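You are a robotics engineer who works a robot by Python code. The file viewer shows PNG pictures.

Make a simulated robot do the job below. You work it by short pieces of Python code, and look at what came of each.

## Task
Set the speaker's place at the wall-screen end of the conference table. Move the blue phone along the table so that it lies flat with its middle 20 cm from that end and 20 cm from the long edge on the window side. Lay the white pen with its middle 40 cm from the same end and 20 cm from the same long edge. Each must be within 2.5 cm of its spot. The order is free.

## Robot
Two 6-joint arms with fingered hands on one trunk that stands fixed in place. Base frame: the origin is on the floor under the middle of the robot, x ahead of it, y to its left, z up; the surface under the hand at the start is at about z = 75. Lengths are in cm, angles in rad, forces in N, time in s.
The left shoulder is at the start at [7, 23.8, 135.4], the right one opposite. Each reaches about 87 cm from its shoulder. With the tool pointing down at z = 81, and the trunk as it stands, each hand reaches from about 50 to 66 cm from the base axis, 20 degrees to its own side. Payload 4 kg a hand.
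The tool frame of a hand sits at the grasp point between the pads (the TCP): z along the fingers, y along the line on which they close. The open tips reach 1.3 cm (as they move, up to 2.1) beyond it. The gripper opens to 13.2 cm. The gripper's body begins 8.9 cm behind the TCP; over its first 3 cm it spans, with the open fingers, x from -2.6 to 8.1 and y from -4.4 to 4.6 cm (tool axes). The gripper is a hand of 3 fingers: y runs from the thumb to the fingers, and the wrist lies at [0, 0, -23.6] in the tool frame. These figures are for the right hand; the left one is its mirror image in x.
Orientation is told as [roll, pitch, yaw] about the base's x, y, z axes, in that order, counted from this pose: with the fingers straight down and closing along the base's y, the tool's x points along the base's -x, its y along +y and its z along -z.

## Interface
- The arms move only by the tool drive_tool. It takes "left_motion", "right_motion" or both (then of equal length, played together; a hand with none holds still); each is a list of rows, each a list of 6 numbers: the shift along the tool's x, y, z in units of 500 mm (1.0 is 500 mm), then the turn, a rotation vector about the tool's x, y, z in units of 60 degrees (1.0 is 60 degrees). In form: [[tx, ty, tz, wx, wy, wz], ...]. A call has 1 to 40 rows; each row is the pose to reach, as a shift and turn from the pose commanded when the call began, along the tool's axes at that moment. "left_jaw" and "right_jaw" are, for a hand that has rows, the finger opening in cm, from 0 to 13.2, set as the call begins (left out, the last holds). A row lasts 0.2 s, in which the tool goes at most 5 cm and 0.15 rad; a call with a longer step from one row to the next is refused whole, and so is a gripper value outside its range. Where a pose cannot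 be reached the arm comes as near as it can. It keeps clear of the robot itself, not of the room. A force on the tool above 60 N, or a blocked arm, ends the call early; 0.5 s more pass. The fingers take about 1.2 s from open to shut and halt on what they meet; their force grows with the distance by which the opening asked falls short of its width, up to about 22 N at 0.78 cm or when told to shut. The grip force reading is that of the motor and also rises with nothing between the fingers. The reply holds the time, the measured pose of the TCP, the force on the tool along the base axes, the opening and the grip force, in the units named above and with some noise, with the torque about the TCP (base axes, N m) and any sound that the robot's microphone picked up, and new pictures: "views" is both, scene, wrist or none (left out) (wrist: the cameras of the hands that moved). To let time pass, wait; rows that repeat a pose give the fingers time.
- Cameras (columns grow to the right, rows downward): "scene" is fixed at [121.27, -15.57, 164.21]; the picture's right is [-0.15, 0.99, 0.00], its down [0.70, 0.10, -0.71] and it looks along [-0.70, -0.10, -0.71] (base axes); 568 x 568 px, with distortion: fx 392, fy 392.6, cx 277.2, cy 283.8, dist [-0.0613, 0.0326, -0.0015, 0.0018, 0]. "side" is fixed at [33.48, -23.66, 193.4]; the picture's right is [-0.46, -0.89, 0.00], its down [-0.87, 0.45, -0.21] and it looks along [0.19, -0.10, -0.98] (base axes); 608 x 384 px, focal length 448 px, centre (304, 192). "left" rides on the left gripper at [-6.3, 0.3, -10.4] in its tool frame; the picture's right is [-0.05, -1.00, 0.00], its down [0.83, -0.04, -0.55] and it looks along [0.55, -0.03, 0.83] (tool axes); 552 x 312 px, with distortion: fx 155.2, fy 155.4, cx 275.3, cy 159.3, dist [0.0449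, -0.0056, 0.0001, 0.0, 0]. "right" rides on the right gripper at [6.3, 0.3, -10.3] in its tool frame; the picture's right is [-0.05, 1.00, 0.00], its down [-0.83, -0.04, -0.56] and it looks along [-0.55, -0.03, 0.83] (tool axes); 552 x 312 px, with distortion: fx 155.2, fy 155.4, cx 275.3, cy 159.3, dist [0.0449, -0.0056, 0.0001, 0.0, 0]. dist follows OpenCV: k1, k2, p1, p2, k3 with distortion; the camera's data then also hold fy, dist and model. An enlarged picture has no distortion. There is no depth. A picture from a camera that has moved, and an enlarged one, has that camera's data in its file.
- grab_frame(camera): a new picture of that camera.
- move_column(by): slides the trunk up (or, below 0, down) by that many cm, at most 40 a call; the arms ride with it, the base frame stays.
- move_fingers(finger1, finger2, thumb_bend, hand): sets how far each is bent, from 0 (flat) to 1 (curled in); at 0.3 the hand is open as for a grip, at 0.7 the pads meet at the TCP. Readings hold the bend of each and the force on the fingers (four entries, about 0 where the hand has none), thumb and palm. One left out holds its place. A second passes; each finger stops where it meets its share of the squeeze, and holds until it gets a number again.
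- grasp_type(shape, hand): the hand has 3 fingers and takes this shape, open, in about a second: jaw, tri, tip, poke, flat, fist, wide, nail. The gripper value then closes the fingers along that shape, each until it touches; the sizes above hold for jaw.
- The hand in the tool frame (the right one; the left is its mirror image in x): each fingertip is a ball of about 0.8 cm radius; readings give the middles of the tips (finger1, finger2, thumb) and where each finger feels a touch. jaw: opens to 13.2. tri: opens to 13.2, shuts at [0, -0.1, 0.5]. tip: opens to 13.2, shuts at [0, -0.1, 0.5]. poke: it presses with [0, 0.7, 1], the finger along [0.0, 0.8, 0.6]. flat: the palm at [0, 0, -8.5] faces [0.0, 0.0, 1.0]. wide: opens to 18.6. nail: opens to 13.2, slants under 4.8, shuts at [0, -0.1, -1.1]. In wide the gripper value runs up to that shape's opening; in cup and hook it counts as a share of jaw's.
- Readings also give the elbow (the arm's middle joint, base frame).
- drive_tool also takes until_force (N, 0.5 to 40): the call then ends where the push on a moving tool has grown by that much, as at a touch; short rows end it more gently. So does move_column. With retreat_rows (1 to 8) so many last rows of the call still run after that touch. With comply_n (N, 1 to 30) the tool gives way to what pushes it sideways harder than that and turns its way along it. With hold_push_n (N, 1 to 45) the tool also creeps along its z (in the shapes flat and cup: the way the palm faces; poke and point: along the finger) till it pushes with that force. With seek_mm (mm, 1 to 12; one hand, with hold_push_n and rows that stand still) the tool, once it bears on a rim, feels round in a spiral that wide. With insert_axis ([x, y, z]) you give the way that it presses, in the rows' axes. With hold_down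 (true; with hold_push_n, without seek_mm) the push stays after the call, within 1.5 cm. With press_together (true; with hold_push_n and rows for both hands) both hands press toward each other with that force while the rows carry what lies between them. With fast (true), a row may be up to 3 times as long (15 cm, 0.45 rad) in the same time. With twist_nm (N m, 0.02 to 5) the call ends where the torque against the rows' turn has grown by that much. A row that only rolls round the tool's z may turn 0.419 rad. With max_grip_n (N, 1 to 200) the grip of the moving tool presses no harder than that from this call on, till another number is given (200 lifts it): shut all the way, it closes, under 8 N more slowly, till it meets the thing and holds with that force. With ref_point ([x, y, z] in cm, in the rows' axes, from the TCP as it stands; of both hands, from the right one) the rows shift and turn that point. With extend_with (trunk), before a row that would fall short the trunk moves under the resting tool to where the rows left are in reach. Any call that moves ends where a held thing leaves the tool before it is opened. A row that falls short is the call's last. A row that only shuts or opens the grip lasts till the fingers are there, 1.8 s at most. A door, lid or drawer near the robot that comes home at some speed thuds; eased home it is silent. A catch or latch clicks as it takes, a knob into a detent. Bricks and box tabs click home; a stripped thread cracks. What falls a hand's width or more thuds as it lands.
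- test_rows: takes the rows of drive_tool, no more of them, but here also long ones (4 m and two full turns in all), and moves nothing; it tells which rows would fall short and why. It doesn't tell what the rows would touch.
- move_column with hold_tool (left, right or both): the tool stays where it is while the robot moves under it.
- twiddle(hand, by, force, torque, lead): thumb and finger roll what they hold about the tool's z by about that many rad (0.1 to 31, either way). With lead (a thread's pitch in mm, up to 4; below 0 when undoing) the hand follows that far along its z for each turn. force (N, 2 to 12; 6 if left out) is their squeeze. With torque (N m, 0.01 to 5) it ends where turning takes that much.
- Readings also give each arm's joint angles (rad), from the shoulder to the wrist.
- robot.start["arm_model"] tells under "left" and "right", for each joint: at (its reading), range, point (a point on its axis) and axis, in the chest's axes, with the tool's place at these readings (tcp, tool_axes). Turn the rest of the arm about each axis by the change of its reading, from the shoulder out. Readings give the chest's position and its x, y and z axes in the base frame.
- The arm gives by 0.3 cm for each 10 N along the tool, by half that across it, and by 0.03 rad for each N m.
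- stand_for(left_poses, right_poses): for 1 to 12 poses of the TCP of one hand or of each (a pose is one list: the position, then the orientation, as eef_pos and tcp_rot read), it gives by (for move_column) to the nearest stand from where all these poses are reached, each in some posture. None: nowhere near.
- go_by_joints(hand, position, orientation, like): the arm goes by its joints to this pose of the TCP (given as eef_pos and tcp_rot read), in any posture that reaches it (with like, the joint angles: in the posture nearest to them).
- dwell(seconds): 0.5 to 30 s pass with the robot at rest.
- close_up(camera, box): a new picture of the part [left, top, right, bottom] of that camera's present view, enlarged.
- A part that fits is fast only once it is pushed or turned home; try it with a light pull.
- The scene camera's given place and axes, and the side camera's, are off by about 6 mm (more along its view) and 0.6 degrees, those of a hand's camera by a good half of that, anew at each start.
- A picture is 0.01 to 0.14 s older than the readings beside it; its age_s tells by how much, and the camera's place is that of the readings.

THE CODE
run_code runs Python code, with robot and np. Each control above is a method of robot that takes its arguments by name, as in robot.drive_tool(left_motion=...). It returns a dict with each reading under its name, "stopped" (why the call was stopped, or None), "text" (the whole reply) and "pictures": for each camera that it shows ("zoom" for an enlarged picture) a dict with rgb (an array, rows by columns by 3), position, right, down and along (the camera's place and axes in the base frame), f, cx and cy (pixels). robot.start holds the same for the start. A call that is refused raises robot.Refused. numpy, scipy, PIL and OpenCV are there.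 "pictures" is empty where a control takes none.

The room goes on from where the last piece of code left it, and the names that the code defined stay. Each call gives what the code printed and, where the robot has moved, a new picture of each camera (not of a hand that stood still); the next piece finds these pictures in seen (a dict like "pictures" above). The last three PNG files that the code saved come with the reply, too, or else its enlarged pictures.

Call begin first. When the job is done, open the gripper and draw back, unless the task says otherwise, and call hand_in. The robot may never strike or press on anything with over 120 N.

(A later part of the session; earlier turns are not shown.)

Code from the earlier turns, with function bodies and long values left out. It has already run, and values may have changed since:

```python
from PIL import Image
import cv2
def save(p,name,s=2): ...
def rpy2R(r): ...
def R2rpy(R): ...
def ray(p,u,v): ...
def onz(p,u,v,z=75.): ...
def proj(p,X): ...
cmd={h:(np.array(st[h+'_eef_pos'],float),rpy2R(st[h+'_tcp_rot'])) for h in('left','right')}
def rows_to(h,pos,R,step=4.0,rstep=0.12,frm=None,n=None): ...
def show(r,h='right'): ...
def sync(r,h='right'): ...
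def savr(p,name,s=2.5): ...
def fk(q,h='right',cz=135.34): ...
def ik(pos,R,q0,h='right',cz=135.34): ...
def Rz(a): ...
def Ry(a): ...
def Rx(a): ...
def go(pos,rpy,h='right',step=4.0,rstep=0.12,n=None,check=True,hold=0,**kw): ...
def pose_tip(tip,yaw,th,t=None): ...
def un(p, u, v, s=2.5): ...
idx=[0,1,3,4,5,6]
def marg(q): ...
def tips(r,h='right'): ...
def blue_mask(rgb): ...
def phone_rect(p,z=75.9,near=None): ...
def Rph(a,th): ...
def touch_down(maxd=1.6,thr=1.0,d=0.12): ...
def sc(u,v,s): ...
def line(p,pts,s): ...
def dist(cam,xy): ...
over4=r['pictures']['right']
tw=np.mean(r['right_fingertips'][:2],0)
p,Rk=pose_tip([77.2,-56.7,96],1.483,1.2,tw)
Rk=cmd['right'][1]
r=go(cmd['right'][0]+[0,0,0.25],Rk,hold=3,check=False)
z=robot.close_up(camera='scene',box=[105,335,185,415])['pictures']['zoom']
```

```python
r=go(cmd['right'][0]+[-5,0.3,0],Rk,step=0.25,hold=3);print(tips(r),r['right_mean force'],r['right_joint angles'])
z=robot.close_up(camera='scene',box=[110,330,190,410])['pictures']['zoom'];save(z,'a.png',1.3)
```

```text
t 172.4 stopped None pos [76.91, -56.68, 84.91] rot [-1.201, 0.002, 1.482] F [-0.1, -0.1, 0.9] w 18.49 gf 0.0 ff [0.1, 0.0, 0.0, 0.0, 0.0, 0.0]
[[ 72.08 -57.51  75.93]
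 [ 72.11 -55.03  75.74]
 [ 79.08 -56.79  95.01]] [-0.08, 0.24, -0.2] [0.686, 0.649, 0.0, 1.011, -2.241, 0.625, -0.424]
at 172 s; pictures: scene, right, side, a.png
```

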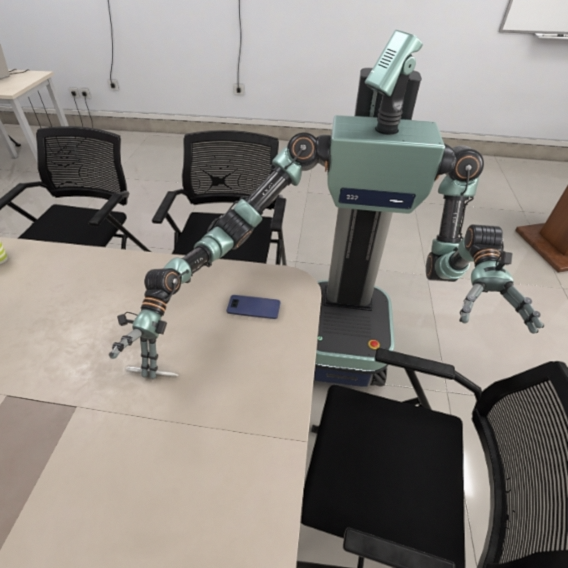

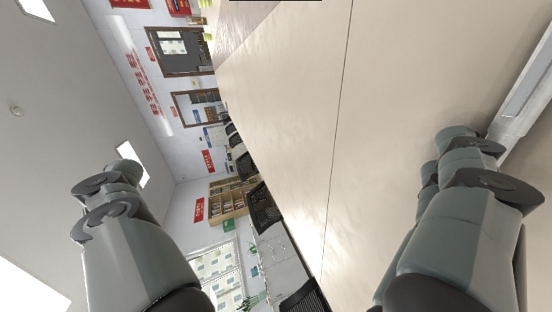

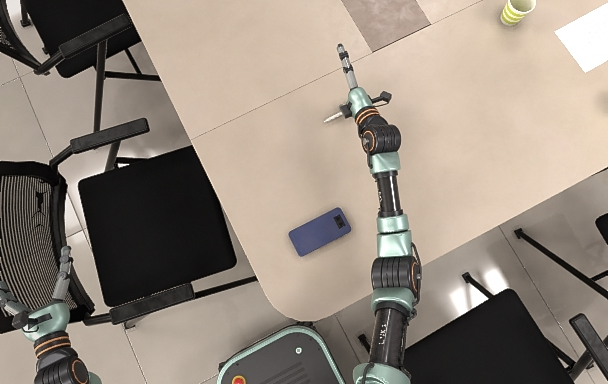

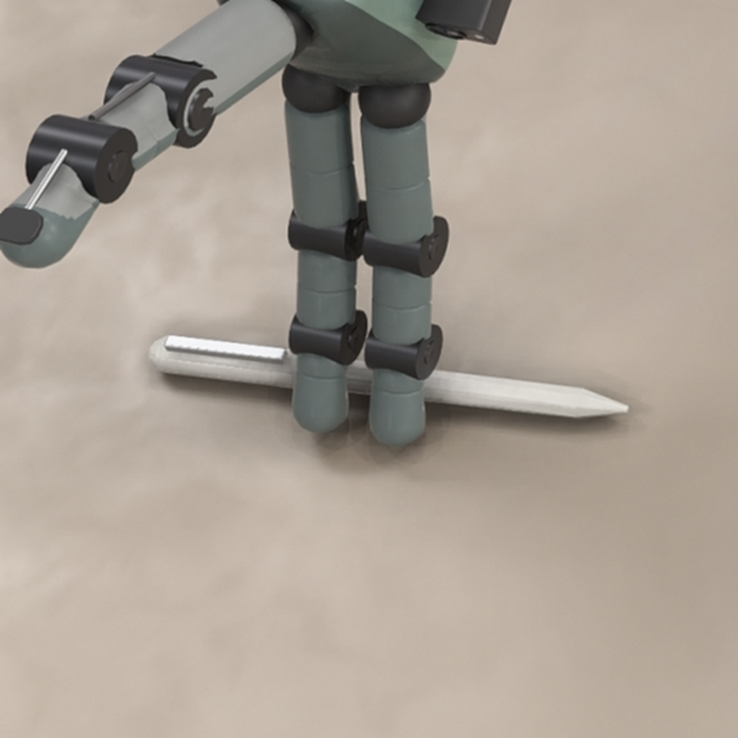

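```python
for k in range(3):
    r=go(cmd['right'][0]+[-4,0.3,0.02],Rk,step=0.3,hold=3);print(tips(r)[:2],r['right_mean force'],r['right_elbow'])
    if r['stopped'] or r['right_mean force'][2]>3: break
z=robot.close_up(camera='scene',box=[125,295,205,375])['pictures']['zoom'];save(z,'a.png',1.3)
```

```text
t 175.9 stopped None pos [72.89, -56.45, 85.02] rot [-1.201, 0.002, 1.482] F [-0.7, 0.6, 0.5] w 18.49 gf 0.0 ff [0.1, 0.0, 0.0, 0.0, 0.0, 0.1]
[[ 68.06 -57.28  76.04]
 [ 68.09 -54.8   75.85]] [-0.12, 0.08, -0.16] [20.69, -45.38, 88.38]
t 179.4 stopped None pos [68.92, -56.12, 85.17] rot [-1.201, 0.002, 1.482] F [-1.1, 0.3, 0.0] w 18.49 gf 0.0 ff [0.0, 0.1, 0.1, 0.0, 0.1, 0.1]
[[ 64.09 -56.95  76.19]
 [ 64.12 -54.47  76.  ]] [0.26, 0.11, 0.25] [15.83, -48.53, 89.18]
t 182.9 stopped None pos [64.73, -55.83, 85.3] rot [-1.201, 0.002, 1.482] F [0.6, -0.2, 0.3] w 18.49 gf 0.1 ff [0.0, 0.1, 0.0, 0.1, 0.1, 0.0]
[[ 59.9  -56.66  76.32]
 [ 59.93 -54.18  76.13]] [-0.04, 0.13, 0.18] [10.99, -52.12, 92.77]
at 183 s; pictures: scene, right, side, a.png
```

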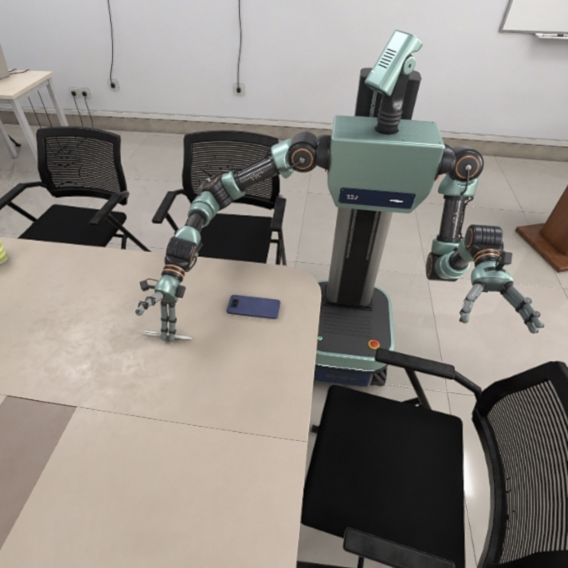

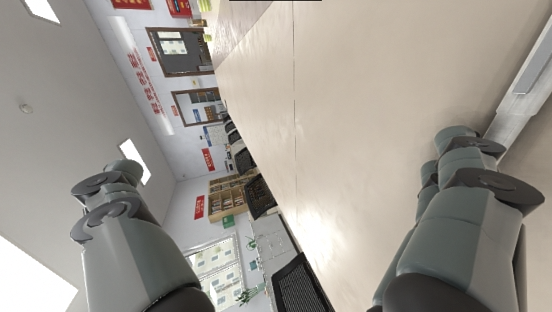

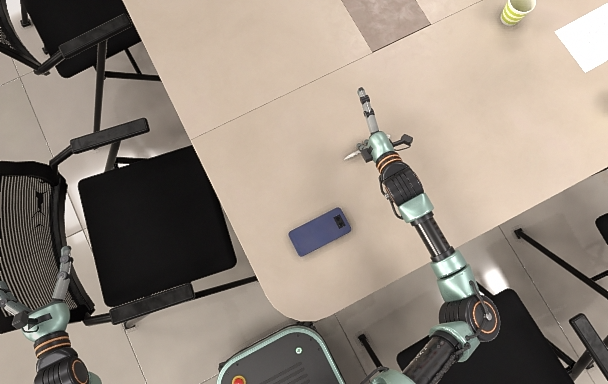

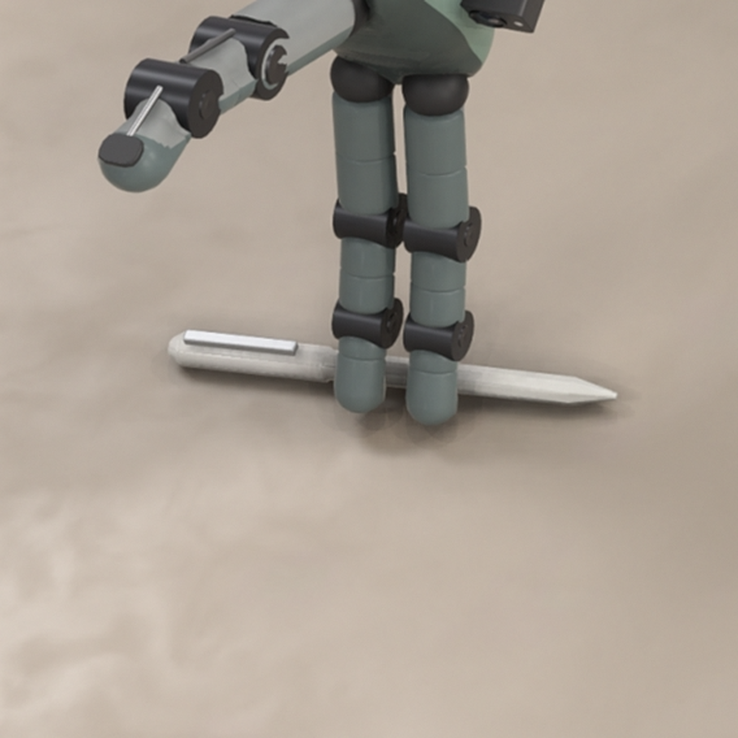

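```python
r=go(cmd['right'][0]+[2,0,0.5],Rk,step=0.5)
r=go(cmd['right'][0]+[2,0,10],Rk,step=2)
r=robot.grasp_type(shape='nail',hand='right');print(r['right_fingertips'],r['right_joint angles'])
for cz in (115,111,107.5):
  for name,Rr_,q in [('same',Rph(0,0),[0.9,0.6,0,0.6,-2.6,1.6,-0.4]),('same+tilt',Rph(0,-0.08),[0.9,0.6,0,0.6,-2.6,1.6,-0.4]),('flip',Rph(np.pi,0),[0.9,0.6,0,0.6,0.5,-1.6,-0.4])]:
      out=[]
      for pos in ([58.5,-56,76.8],[58.5,-56,82],[64,-33.8,82],[64,-33.8,76.8]):
        q,e=ik(np.array(pos),Rr_,q,cz=cz)
        out.append(f"e{e:.1f} {q[[3,4,5]]}")
      print(cz,name,*out)
z=robot.close_up(camera='scene',box=[125,295,205,375])['pictures']['zoom'];save(z,'a.png',1.3);zpen=z
```

```text
t 184.4 stopped None pos [66.86, -55.73, 85.76] rot [-1.201, 0.002, 1.484] F [-0.5, -0.1, 0.8] w 18.49 gf 0.0 ff [0.0, 0.1, 0.0, 0.1, 0.1, 0.0]
t 186.0 stopped None pos [68.66, -56.05, 95.68] rot [-1.201, 0.0, 1.485] F [-0.8, -0.5, 0.4] w 18.49 gf 0.2 ff [0.1, 0.0, 0.0, 0.1, 0.0, 0.0]
[[1.19, 7.6, 0.42], [-1.2, 7.51, 0.45], [-0.06, -7.63, 0.29]] [0.431, 0.998, 0.0, 1.539, -2.232, 0.782, 0.073]
115 same e0.0 [ 0.59 -2.82  1.62] e0.0 [ 0.73 -2.81  1.76] e3.0 [ 1.09 -2.86  1.92] e3.2 [ 1.01 -2.86  1.8 ]
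115 same+tilt e0.0 [ 0.37 -2.81  1.56] e0.0 [ 0.59 -2.77  1.74] e1.0 [ 1.   -2.86  1.91] e1.1 [ 0.92 -2.86  1.78]
115 flip e0.0 [ 0.59  0.32 -1.62] e0.0 [ 0.73  0.33 -1.76] e0.0 [ 1.    0.13 -1.91] e0.0 [ 0.91  0.13 -1.78]
111 same e0.0 [ 0.7  -2.81  1.73] e0.0 [ 0.78 -2.82  1.85] e2.9 [ 1.13 -2.86  2.01] e3.0 [ 1.07 -2.86  1.89]
111 same+tilt e0.0 [ 0.56 -2.78  1.71] e0.0 [ 0.66 -2.78  1.84] e0.9 [ 1.04 -2.86  1.99] e1.0 [ 0.98 -2.86  1.88]
111 flip e0.0 [ 0.7   0.33 -1.73] e0.0 [ 0.78  0.33 -1.86] e0.0 [ 1.04  0.13 -2.  ] e0.0 [ 0.98  0.13 -1.88]
107.5 same e0.0 [ 0.76 -2.81  1.82] e0.0 [ 0.8  -2.83  1.93] e3.5 [ 1.06 -2.86  2.01] e2.9 [ 1.11 -2.86  1.97]
107.5 same+tilt e0.0 [ 0.63 -2.77  1.8 ] e0.0 [ 0.69 -2.8   1.91] e1.7 [ 0.98 -2.86  2.01] e0.9 [ 1.02 -2.86  1.96]
107.5 flip e0.0 [ 0.76  0.33 -1.82] e0.0 [ 0.8   0.31 -1.93] e1.3 [ 0.96  0.11 -2.01] e0.0 [ 1.02  0.13 -1.96]
at 187 s; pictures: scene, right, side, a.png
```

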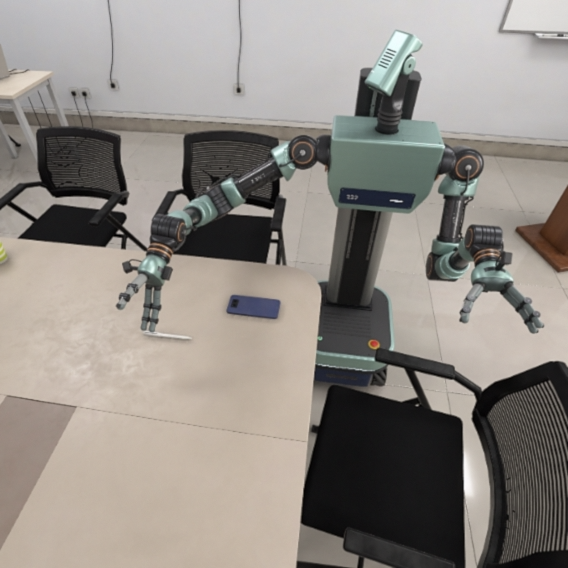

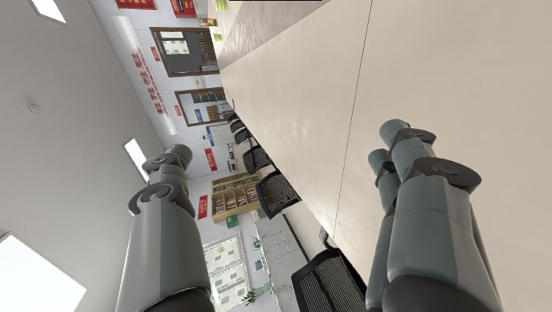

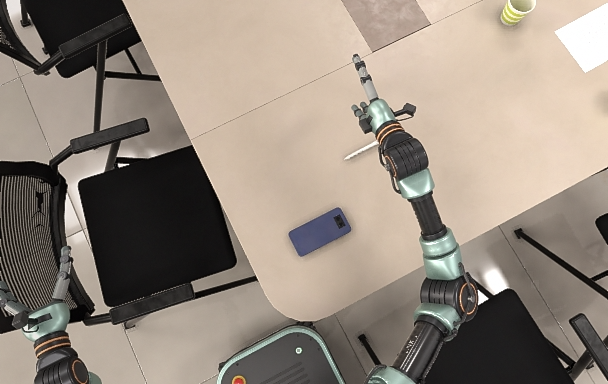

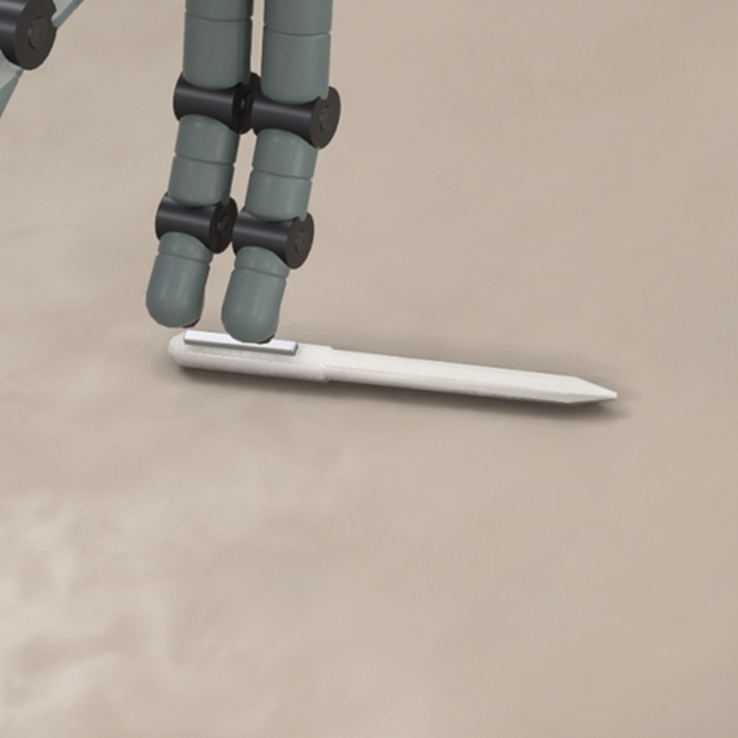

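```python
print('pen scene',[onz(zpen,*sc(u,v,1.3),75.6).round(2).tolist() for u,v in [(168,349),(617,396)]])
r=robot.move_column(by=20);show(r);sync(r);sync(r,'left');cz=r['chest position'][2]
qa=np.array(r['right_joint angles'])
Rn=Rph(np.pi,0)
qb,e=ik(np.array([57,-50,98.]),Rn,[0.8,0.6,0,0.9,0.35,-1.8,-0.3],cz=cz);print(qb,e)
path=np.array([fk(qa+(qb-qa)*s,cz=cz)[0] for s in np.linspace(0,1,11)]);print(path)
if path[:,2].min()>90:
    r=robot.go_by_joints(hand='right',position=[57,-50,98.],orientation=R2rpy(Rn).tolist(),like=qb.tolist());show(r);sync(r);print(r['right_joint angles'])
```

```text
pen scene [[59.33, -63.65, 75.6], [59.02, -49.14, 75.6]]
t 189.9 stopped None pos [68.69, -55.97, 115.52] rot [-1.203, 0.001, 1.484] F [-0.4, 0.0, -0.4] w 13.2 gf 0.1 ff [0.0, 0.0, 0.1, 0.0, 0.1, 0.1]
[ 0.81  0.58  0.    1.13  0.43 -1.99 -0.26] 3.181025929413511e-13
[[ 68.37 -55.93 116.  ]
 [ 70.75 -52.92 122.54]
 [ 71.02 -53.62 129.33]
 [ 69.75 -57.82 134.05]
 [ 67.75 -64.05 134.91]
 [ 65.75 -70.06 131.29]
 [ 64.18 -73.55 123.92]
 [ 63.01 -72.94 114.7 ]
 [ 61.8  -67.93 106.03]
 [ 59.96 -59.58 100.06]
 [ 57.   -50.    98.  ]]
t 195.2 stopped None pos [57.02, -50.0, 97.96] rot [0.004, 0.0, -1.572] F [0.1, -0.4, -0.4] w 13.21 gf 0.1 ff [0.0, 0.0, 0.0, 0.0, 0.0, 0.1]
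[0.792, 0.588, 0.0, 1.164, 0.445, -2.002, -0.243]
at 195 s; pictures: scene, right, left, side
```

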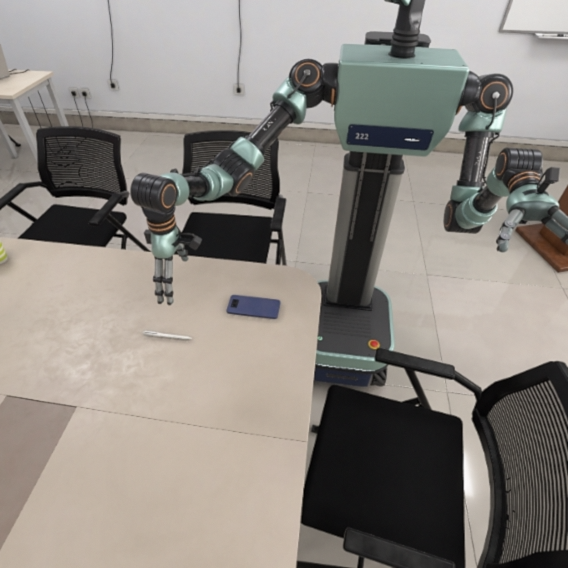

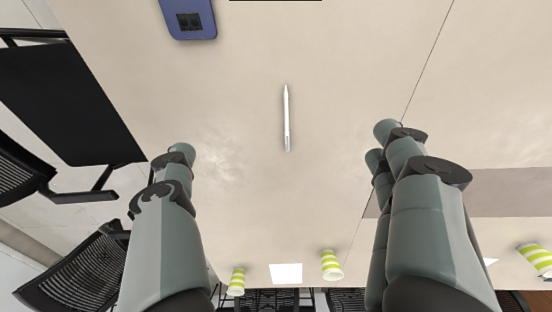

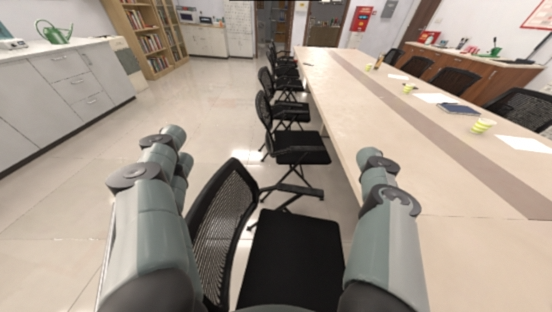

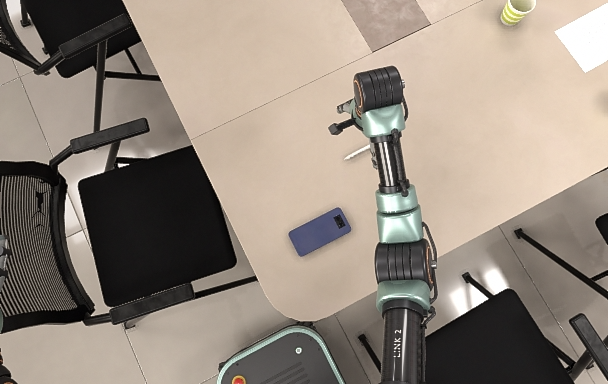

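```python
r=robot.move_column(by=-13.5);show(r);sync(r);sync(r,'left')
Rn=Rph(np.pi+0.02,0)
r=go([58.7,-56.1,80.5],Rn,step=1.5,hold=5,right_jaw=2.6,views='both');print(r['right_fingertips'],tips(r),r['right_joint angles'],r['right_shape'])
W=r['pictures']['right']
im=cv2.resize(W['rgb'],None,fx=2.5,fy=2.5,interpolation=cv2.INTER_CUBIC)
for u,v in proj(W,tips(r)): cv2.circle(im,(int((u+.5)*2.5),int((v+.5)*2.5)),4,(255,0,0),-1)
Image.fromarray(im).save('a.png')
z=robot.close_up(camera='scene',box=[125,285,205,365])['pictures']['zoom'];save(z,'b.png',1.3)
```

```text
t 197.4 stopped None pos [57.02, -50.11, 84.58] rot [0.002, 0.0, -1.572] F [0.2, -0.8, -0.5] w 13.21 gf 0.0 ff [0.0, 0.1, 0.0, 0.1, 0.0, 0.0]
t 199.9 stopped None pos [58.61, -55.96, 80.19] rot [-0.003, -0.001, -1.553] F [0.7, 0.2, -0.5] w 2.68 gf 0.0 ff [0.1, 0.1, 0.0, 0.0, 0.0, 0.1]
[[1.26, 2.13, -1.11], [-1.17, 2.06, -1.11], [0.01, -2.42, -1.18]] [[ 60.72 -54.66  81.29]
 [ 60.69 -57.09  81.29]
 [ 56.19 -55.99  81.38]] [0.948, 0.595, 0.0, 0.74, 0.337, -1.761, -0.454] nail
at 200 s; pictures: scene, right, left, side, a.png, b.png
```

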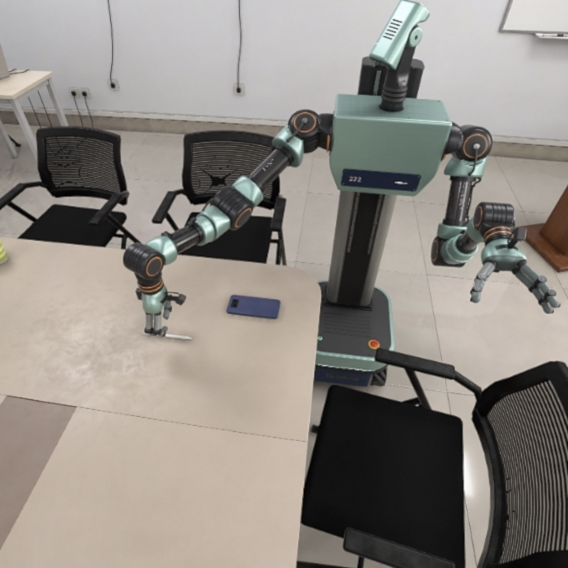

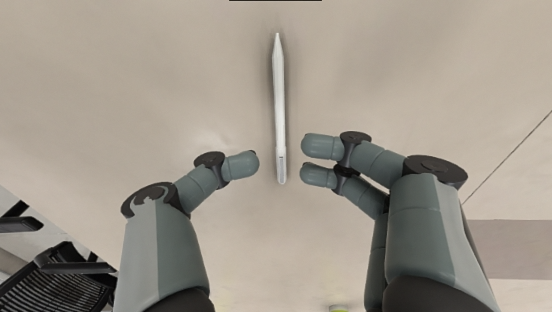

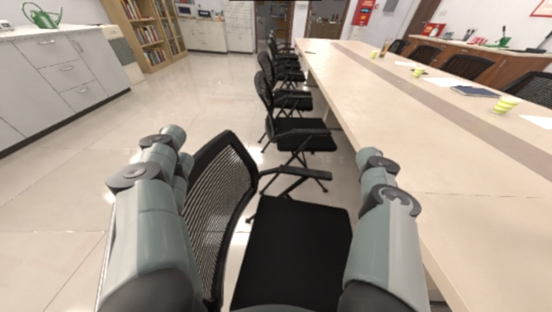

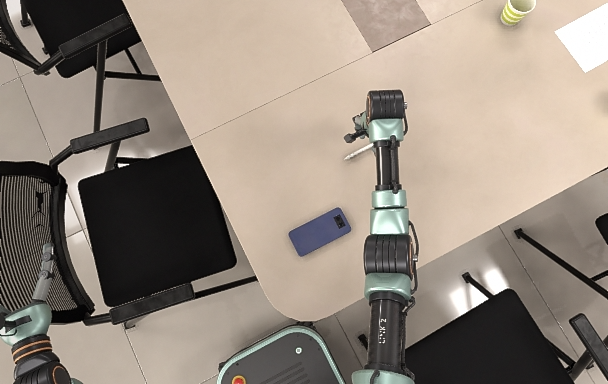

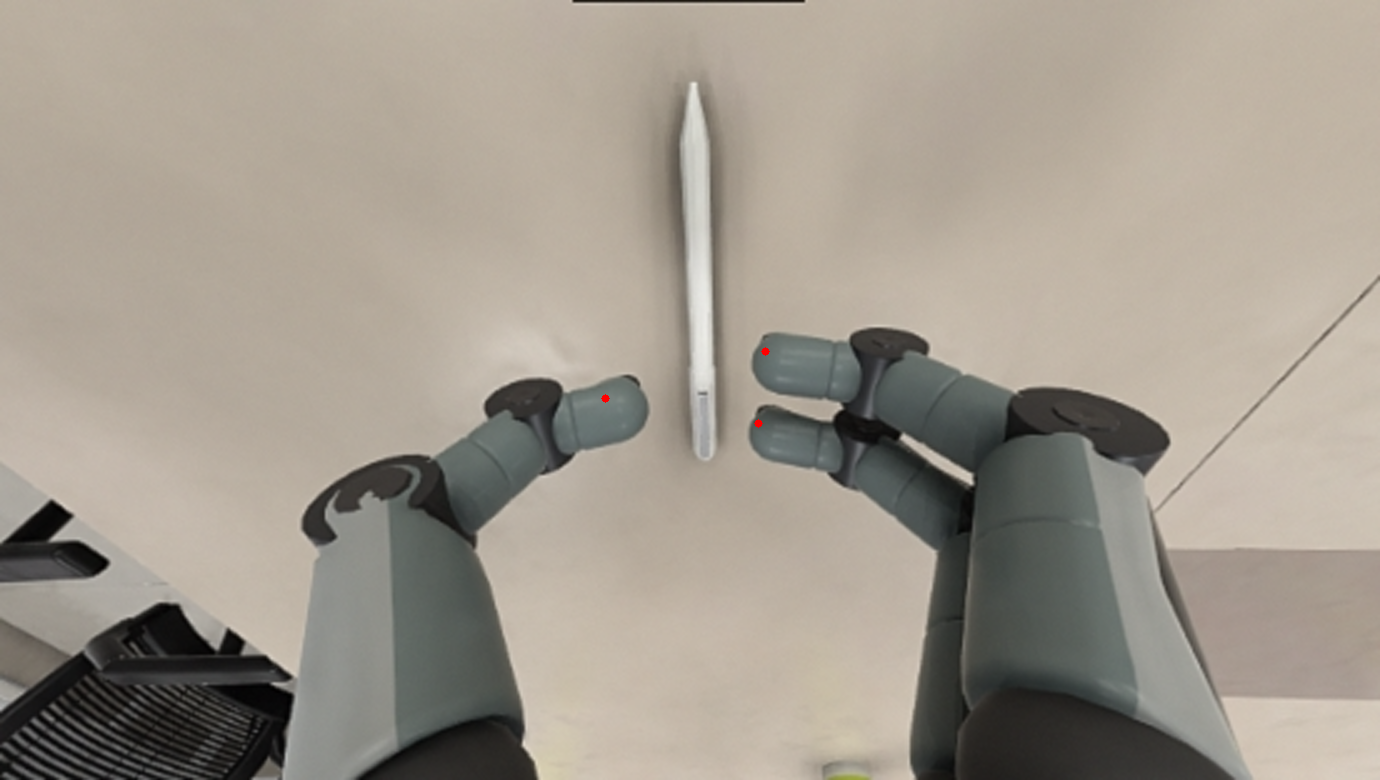

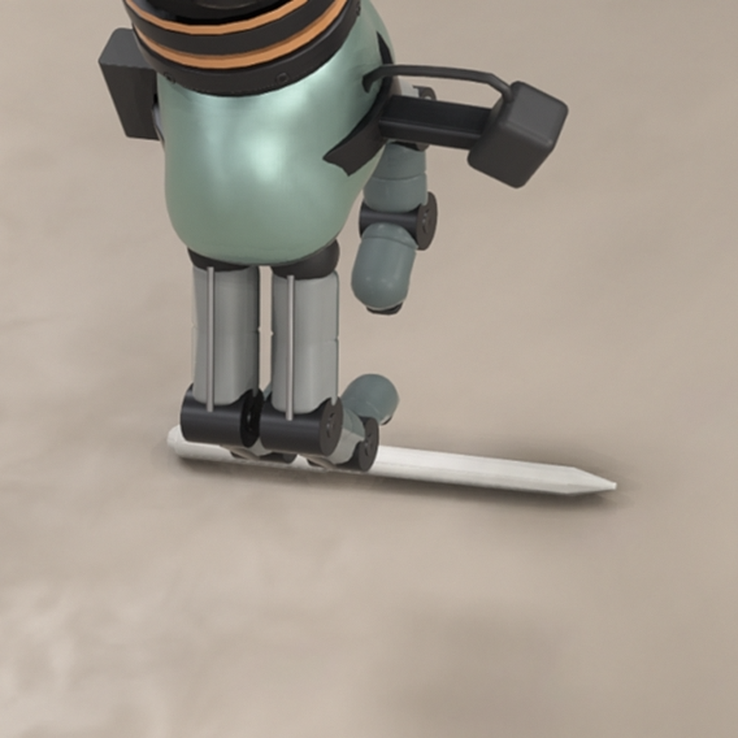

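```python
print('pen wrist',[onz(W,*sc(u,v,2.5),75.6).round(2).tolist() for u,v in [(693,82),(705,461)]])
r=go(cmd['right'][0]+[0,-0.2,-4.6],Rn,step=0.8,hold=3);print(tips(r),r['right_mean force'])
r=touch_down(maxd=1.3,thr=1.2)
W=robot.grab_frame(camera='right')['pictures']['right']
z=robot.close_up(camera='right',box=[190,90,370,210])['pictures']['zoom'];save(z,'a.png',2)
```

```text
pen wrist [[58.96, -48.6, 75.6], [59.18, -63.91, 75.6]]
t 201.9 stopped None pos [58.67, -56.27, 75.86] rot [-0.005, -0.001, -1.553] F [0.5, 0.1, 0.6] w 2.66 gf 0.0 ff [0.0, 0.1, 0.0, 0.0, 0.0, 0.1]
[[ 60.78 -54.97  76.96]
 [ 60.76 -57.4   76.96]
 [ 56.46 -56.31  77.07]] [-0.1, -0.24, -0.2]
 z 75.7 [76.8  76.8  76.91] [0.05, -0.25, 0.33]
 z 75.59 [76.69 76.69 76.8 ] [0.05, -0.34, -0.06]
 z 75.51 [76.61 76.61 76.72] [0.14, 0.34, 0.24]
 z 75.53 [76.63 76.63 76.74] [0.26, -0.22, 0.12]
 z 75.24 [76.34 76.34 76.45] [-0.18, -0.15, 0.15]
 z 75.08 [76.18 76.18 76.29] [0.12, -0.21, 0.03]
 z 74.94 [76.04 76.04 76.15] [0.11, -0.11, -0.06]
 z 74.85 [75.95 75.95 76.06] [-0.01, -0.08, 0.04]
 z 74.76 [75.86 75.86 75.97] [0.09, -0.22, -0.05]
 z 74.74 [75.84 75.84 75.95] [0.27, 0.13, 1.27]
at 211 s; pictures: scene, right, side, a.png
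```

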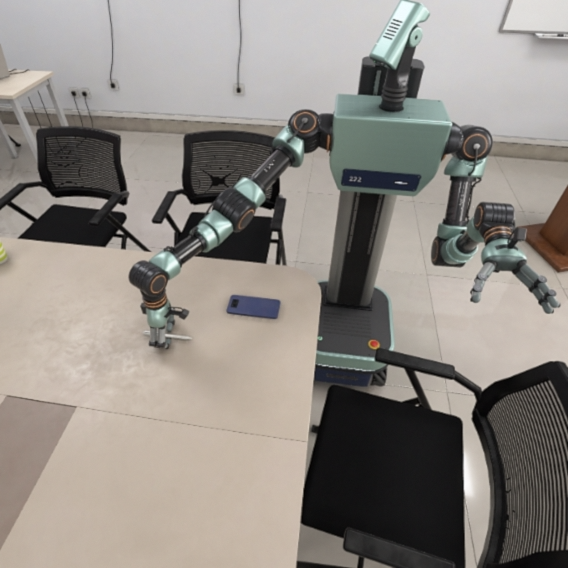

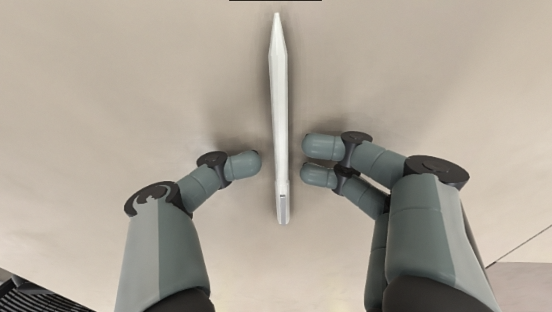

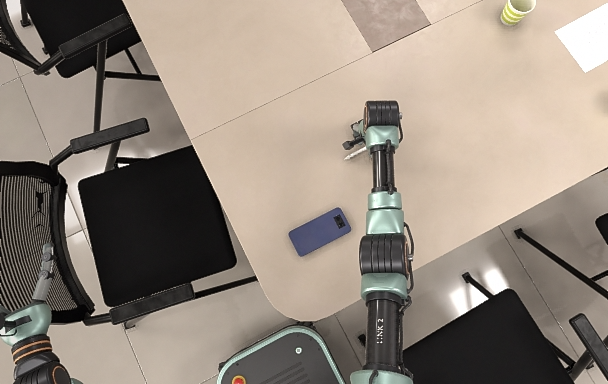

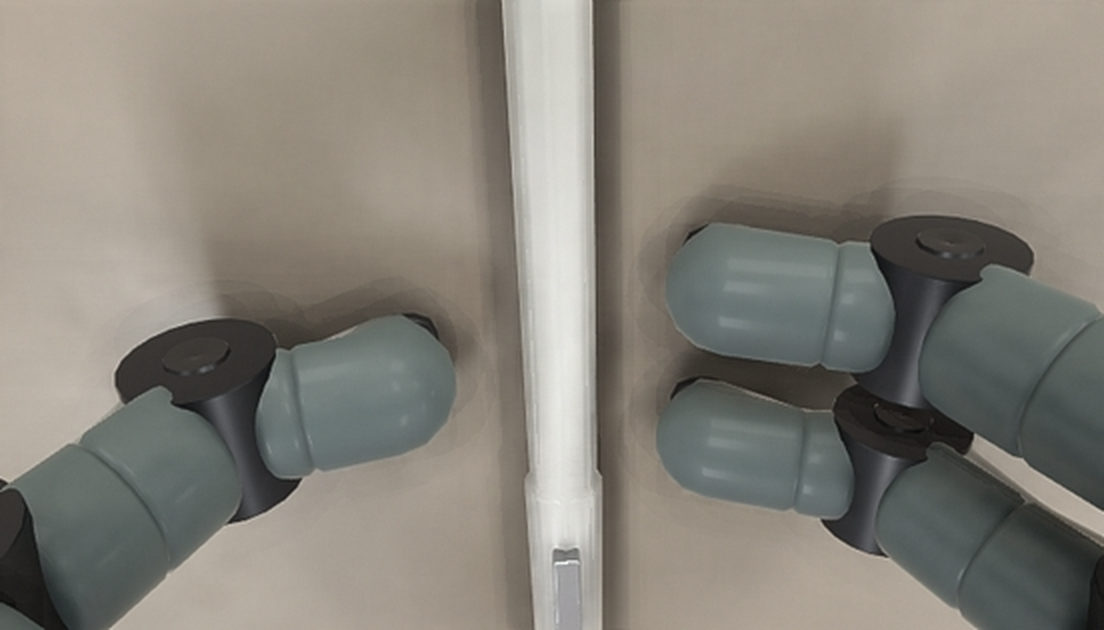

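```python
r=robot.drive_tool(right_motion=[[0]*6]*4,hold_push_n=3);show(r)
r=robot.drive_tool(right_motion=[[0]*6]*10,right_jaw=0,max_grip_n=5,hold_push_n=3,views='both');show(r);print(tips(r),r['right_fingertips'],r.get('right_touch'));sync(r)
z=robot.close_up(camera='right',box=[190,90,370,210])['pictures']['zoom'];save(z,'a.png',2)
```

```text
t 212.0 stopped None pos [58.72, -56.24, 74.74] rot [-0.003, -0.001, -1.553] F [-0.1, 0.9, 3.2] w 2.6 gf 0.1 ff [1.2, 1.7, 0.0, 0.0, 0.4, 0.0]
t 214.2 stopped None pos [58.62, -56.25, 74.6] rot [-0.003, -0.001, -1.553] F [0.8, -1.2, 2.7] w 0.74 gf 5.3 ff [3.4, 2.5, 0.0, 0.0, 4.4, 0.1]
[[ 59.54 -55.03  75.68]
 [ 59.72 -57.38  75.7 ]
 [ 57.23 -56.29  75.76]] [[1.2, 0.94, -1.08], [-1.15, 1.08, -1.1], [-0.02, -1.39, -1.16]] [[1.14, 0.61, -0.76], [-1.15, 0.52, -0.93], [-0.02, -0.73, -1.01]]
at 214 s; pictures: scene, right, side, a.png
```

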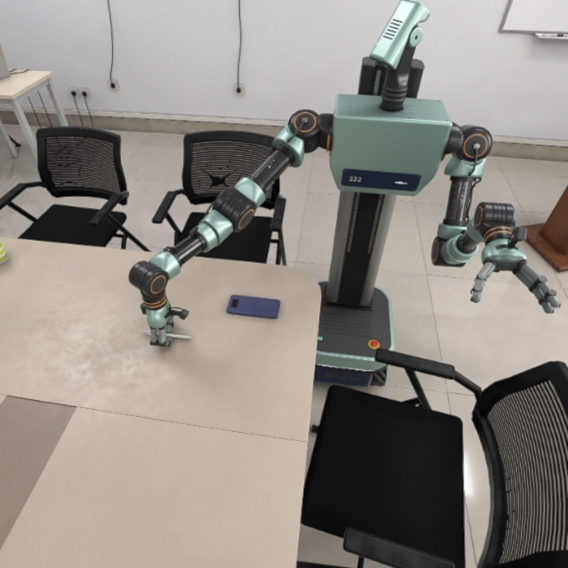

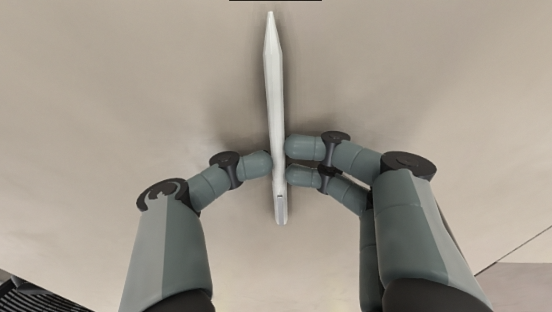

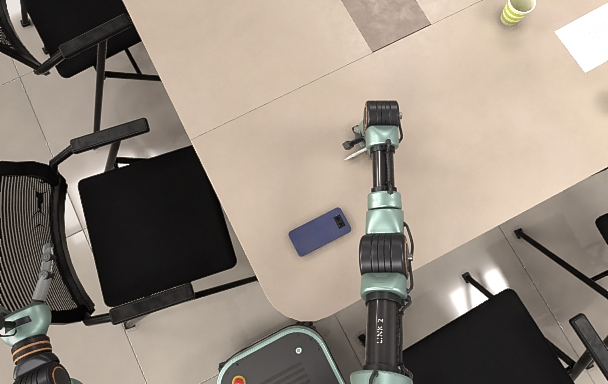

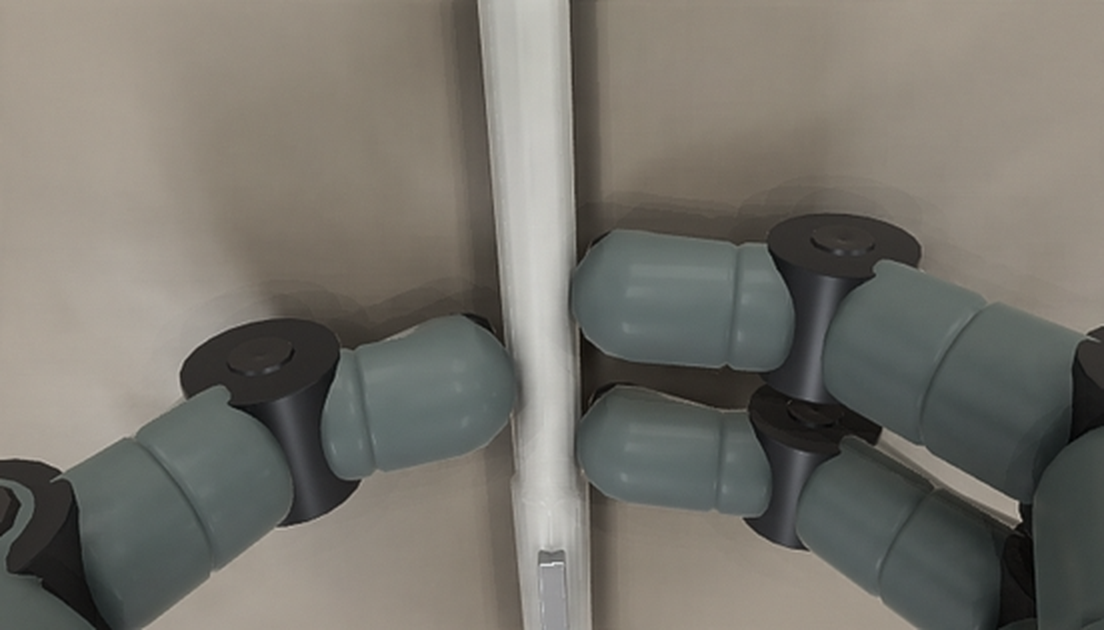

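```python
Rn=cmd['right'][1]
r=go(cmd['right'][0]+[0,0,2.2],Rn,step=0.5,hold=3,views='both');print(r['right_fingertips'])
W=r['pictures']['right'];save(W,'a.png',2)
z=robot.close_up(camera='scene',box=[125,295,205,375])['pictures']['zoom'];save(z,'b.png',1.3)
```

```text
t 215.9 stopped None pos [58.61, -56.11, 76.69] rot [-0.003, -0.001, -1.553] F [-0.2, -0.1, -0.1] w 0.72 gf 5.2 ff [2.1, 1.9, 0.1, 0.1, 3.8, 0.0]
[[1.2, 0.94, -1.08], [-1.15, 1.08, -1.1], [-0.02, -1.39, -1.16]]
at 216 s; pictures: scene, right, side, a.png, b.png
```

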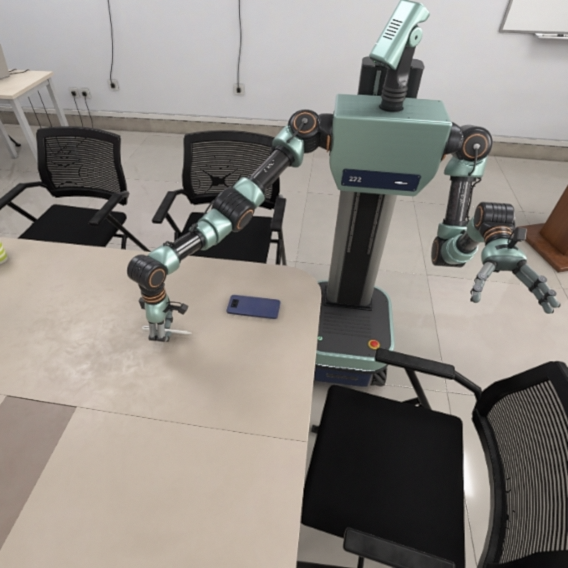

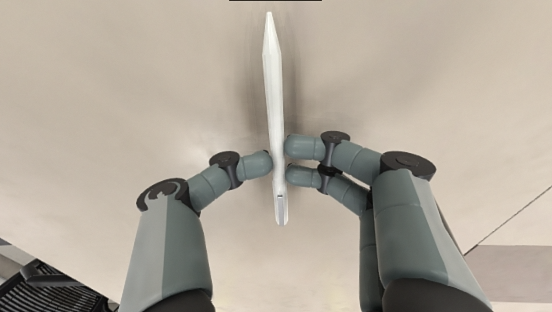

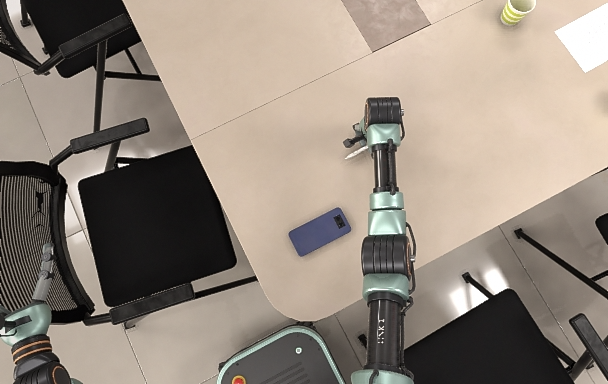

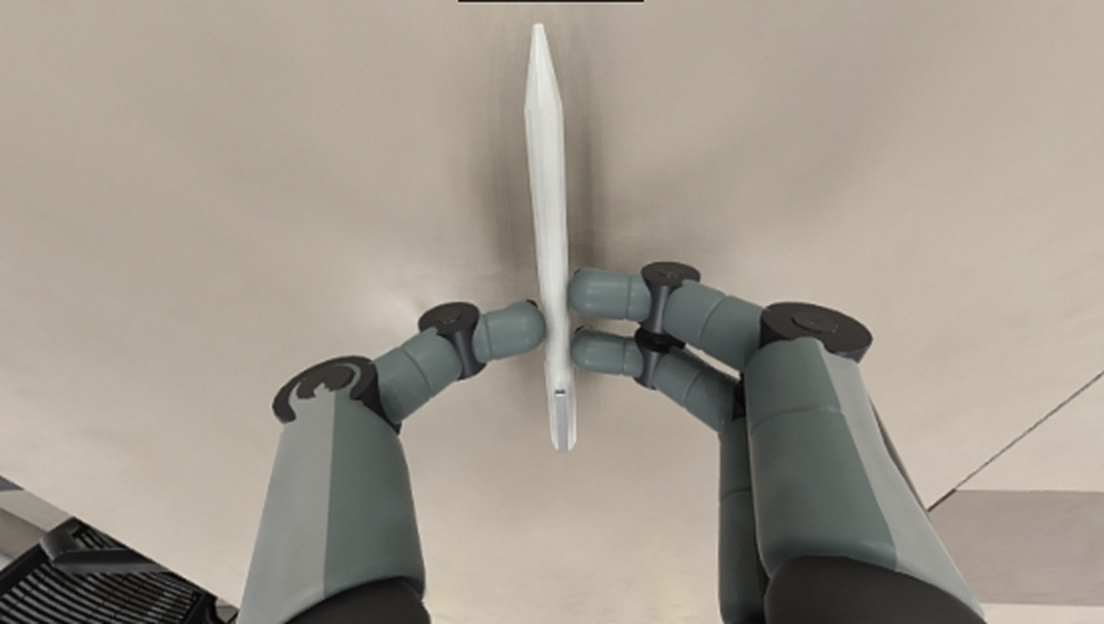

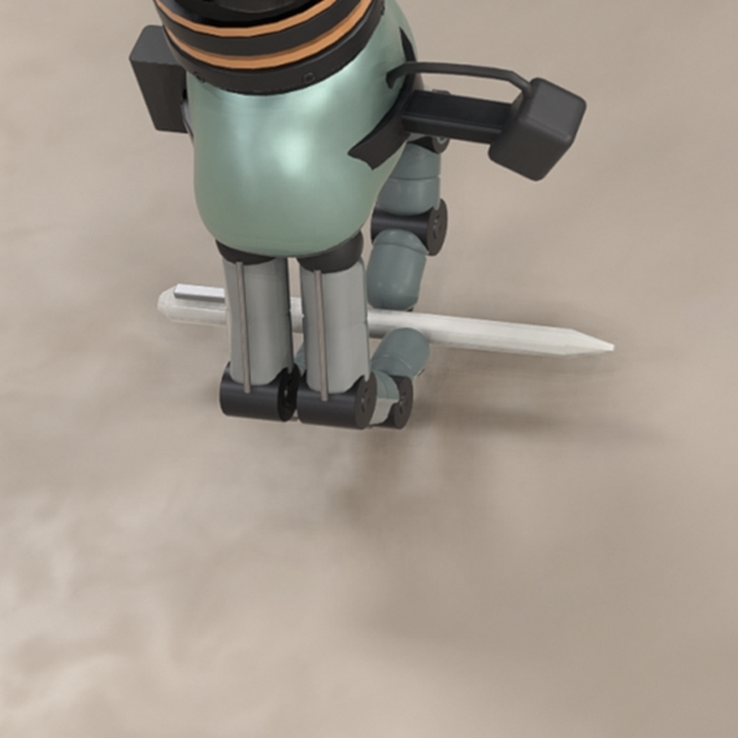

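```python
Rn2=Rz(-0.04)@Rn
r=go([64.0,-33.95,77.0],Rn2,step=1.2,hold=2);print(r['right_joint angles'])
assert r['right_gripper_width']>0.4
r=go([64.0,-33.95,75.3],Rn2,step=0.4,hold=3);print(r['right_mean force'])
r=touch_down(maxd=1.1,thr=0.9)
W=robot.grab_frame(camera='right')['pictures']['right'];save(W,'a.png',2)
z=robot.close_up(camera='scene',box=[205,315,285,395])['pictures']['zoom'];save(z,'b.png',1.3)
```

```text
t 220.4 stopped None pos [63.96, -33.8, 76.99] rot [-0.008, -0.002, -1.589] F [0.3, 0.4, 0.5] w 0.72 gf 4.8 ff [2.1, 1.9, 0.1, 0.0, 3.8, 0.0]
[0.859, 0.19, 0.0, 0.962, 0.126, -1.831, -0.096]
t 222.1 stopped None pos [64.03, -33.84, 75.28] rot [-0.008, -0.002, -1.587] F [0.3, -0.1, -0.4] w 0.72 gf 5.1 ff [2.1, 1.8, 0.0, 0.1, 3.8, 0.0]
[-0.11, 0.41, 0.03]
 z 75.07 [76.14 76.16 76.24] [0.21, -0.04, 0.06]
 z 75.03 [76.1  76.12 76.2 ] [0.2, -0.18, -0.31]
 z 74.84 [75.91 75.93 76.01] [-0.08, -0.11, -0.45]
 z 74.89 [75.96 75.98 76.06] [-0.38, 0.28, -0.22]
 z 74.62 [75.69 75.71 75.79] [-0.02, 0.42, 0.02]
 z 74.6 [75.67 75.69 75.77] [0.21, -0.53, 2.31]
at 228 s; pictures: scene, right, side, a.png, b.png
```

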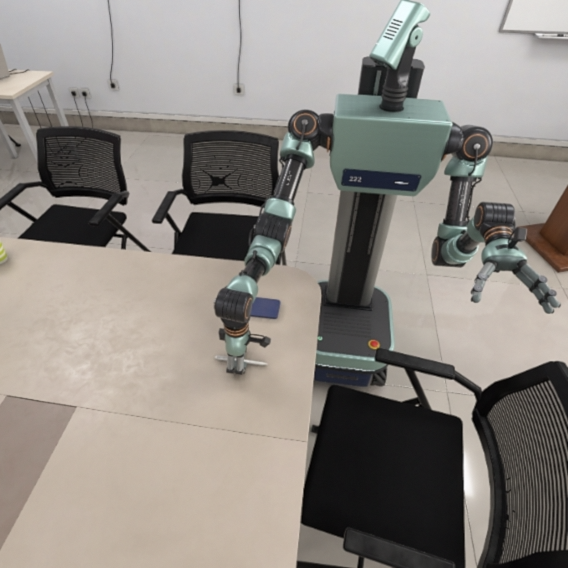

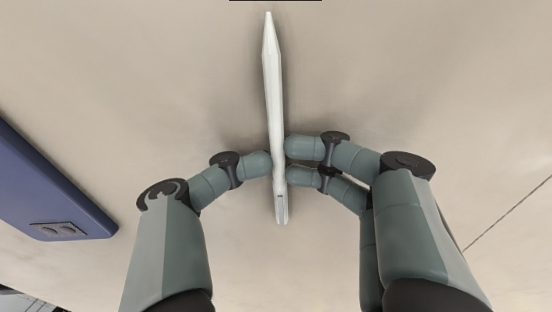

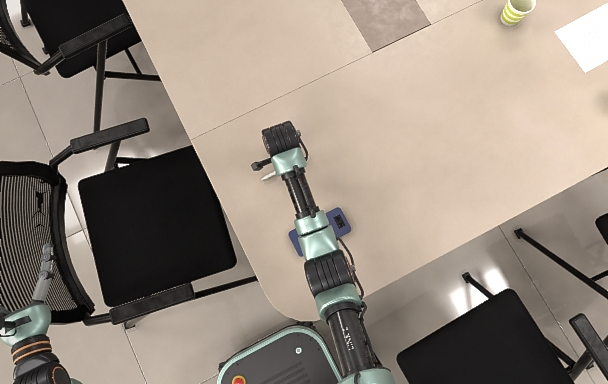

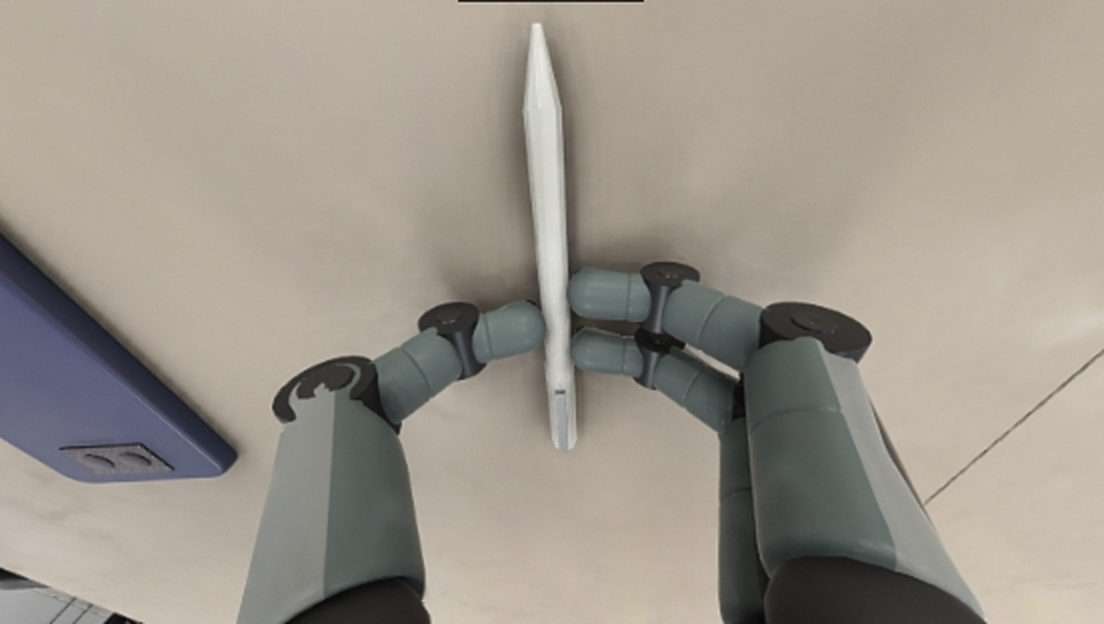

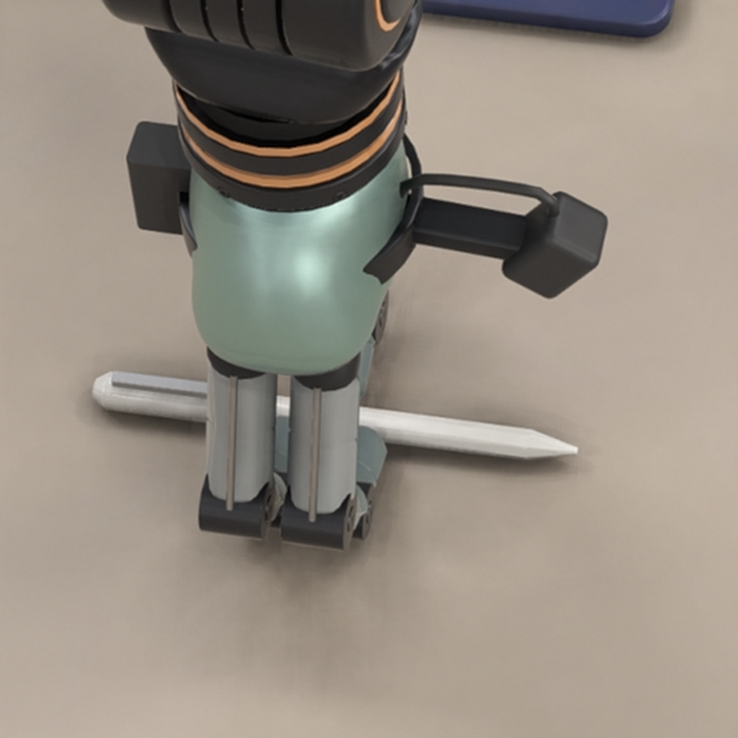

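```python
r=go(cmd['right'][0]+[0,0,0.08],Rn2,hold=2,check=False)
r=robot.drive_tool(right_motion=[[0]*6]*8,right_jaw=2.8);show(r)
r=go(cmd['right'][0]+[0,0,4.5],Rn2,step=0.6,hold=1)
r=robot.move_column(by=20);show(r);sync(r);sync(r,'left')
r=go([56,-56,99],Rn2,right_jaw=13.2,hold=3)
r=robot.dwell(seconds=2)
zs=robot.close_up(camera='side',box=[190,130,400,290])['pictures']['zoom'];save(zs,'a.png',2)
zc=robot.close_up(camera='scene',box=[190,260,330,400])['pictures']['zoom'];save(zc,'b.png',1.6)
```

```text
t 229.0 stopped None pos [64.01, -33.86, 74.61] rot [-0.007, -0.001, -1.588] F [-0.3, 0.4, 2.9] w 0.68 gf 5.1 ff [2.2, 3.6, 0.1, 0.0, 5.2, 0.0]
t 231.7 stopped None pos [64.04, -33.76, 74.66] rot [-0.007, -0.001, -1.588] F [0.0, -0.3, 2.0] w 2.8 gf 0.1 ff [1.4, 1.0, 0.0, 0.1, 0.0, 0.0]
t 233.7 stopped None pos [64.05, -33.93, 79.0] rot [-0.007, -0.001, -1.588] F [0.1, 0.1, 0.0] w 2.8 gf 0.0 ff [0.1, 0.0, 0.1, 0.0, 0.0, 0.0]
t 236.7 stopped None pos [63.99, -33.91, 98.97] rot [-0.006, -0.002, -1.586] F [0.7, -0.4, -0.3] w 2.8 gf 0.0 ff [0.0, 0.0, 0.0, 0.0, 0.1, 0.0]
t 239.7 stopped None pos [55.95, -55.78, 99.27] rot [0.001, 0.003, -1.595] F [0.0, 0.4, 1.1] w 13.19 gf 0.0 ff [0.0, 0.0, 0.1, 0.0, 0.0, 0.1]
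at 242 s; pictures: scene, right, left, side, a.png, b.png
```

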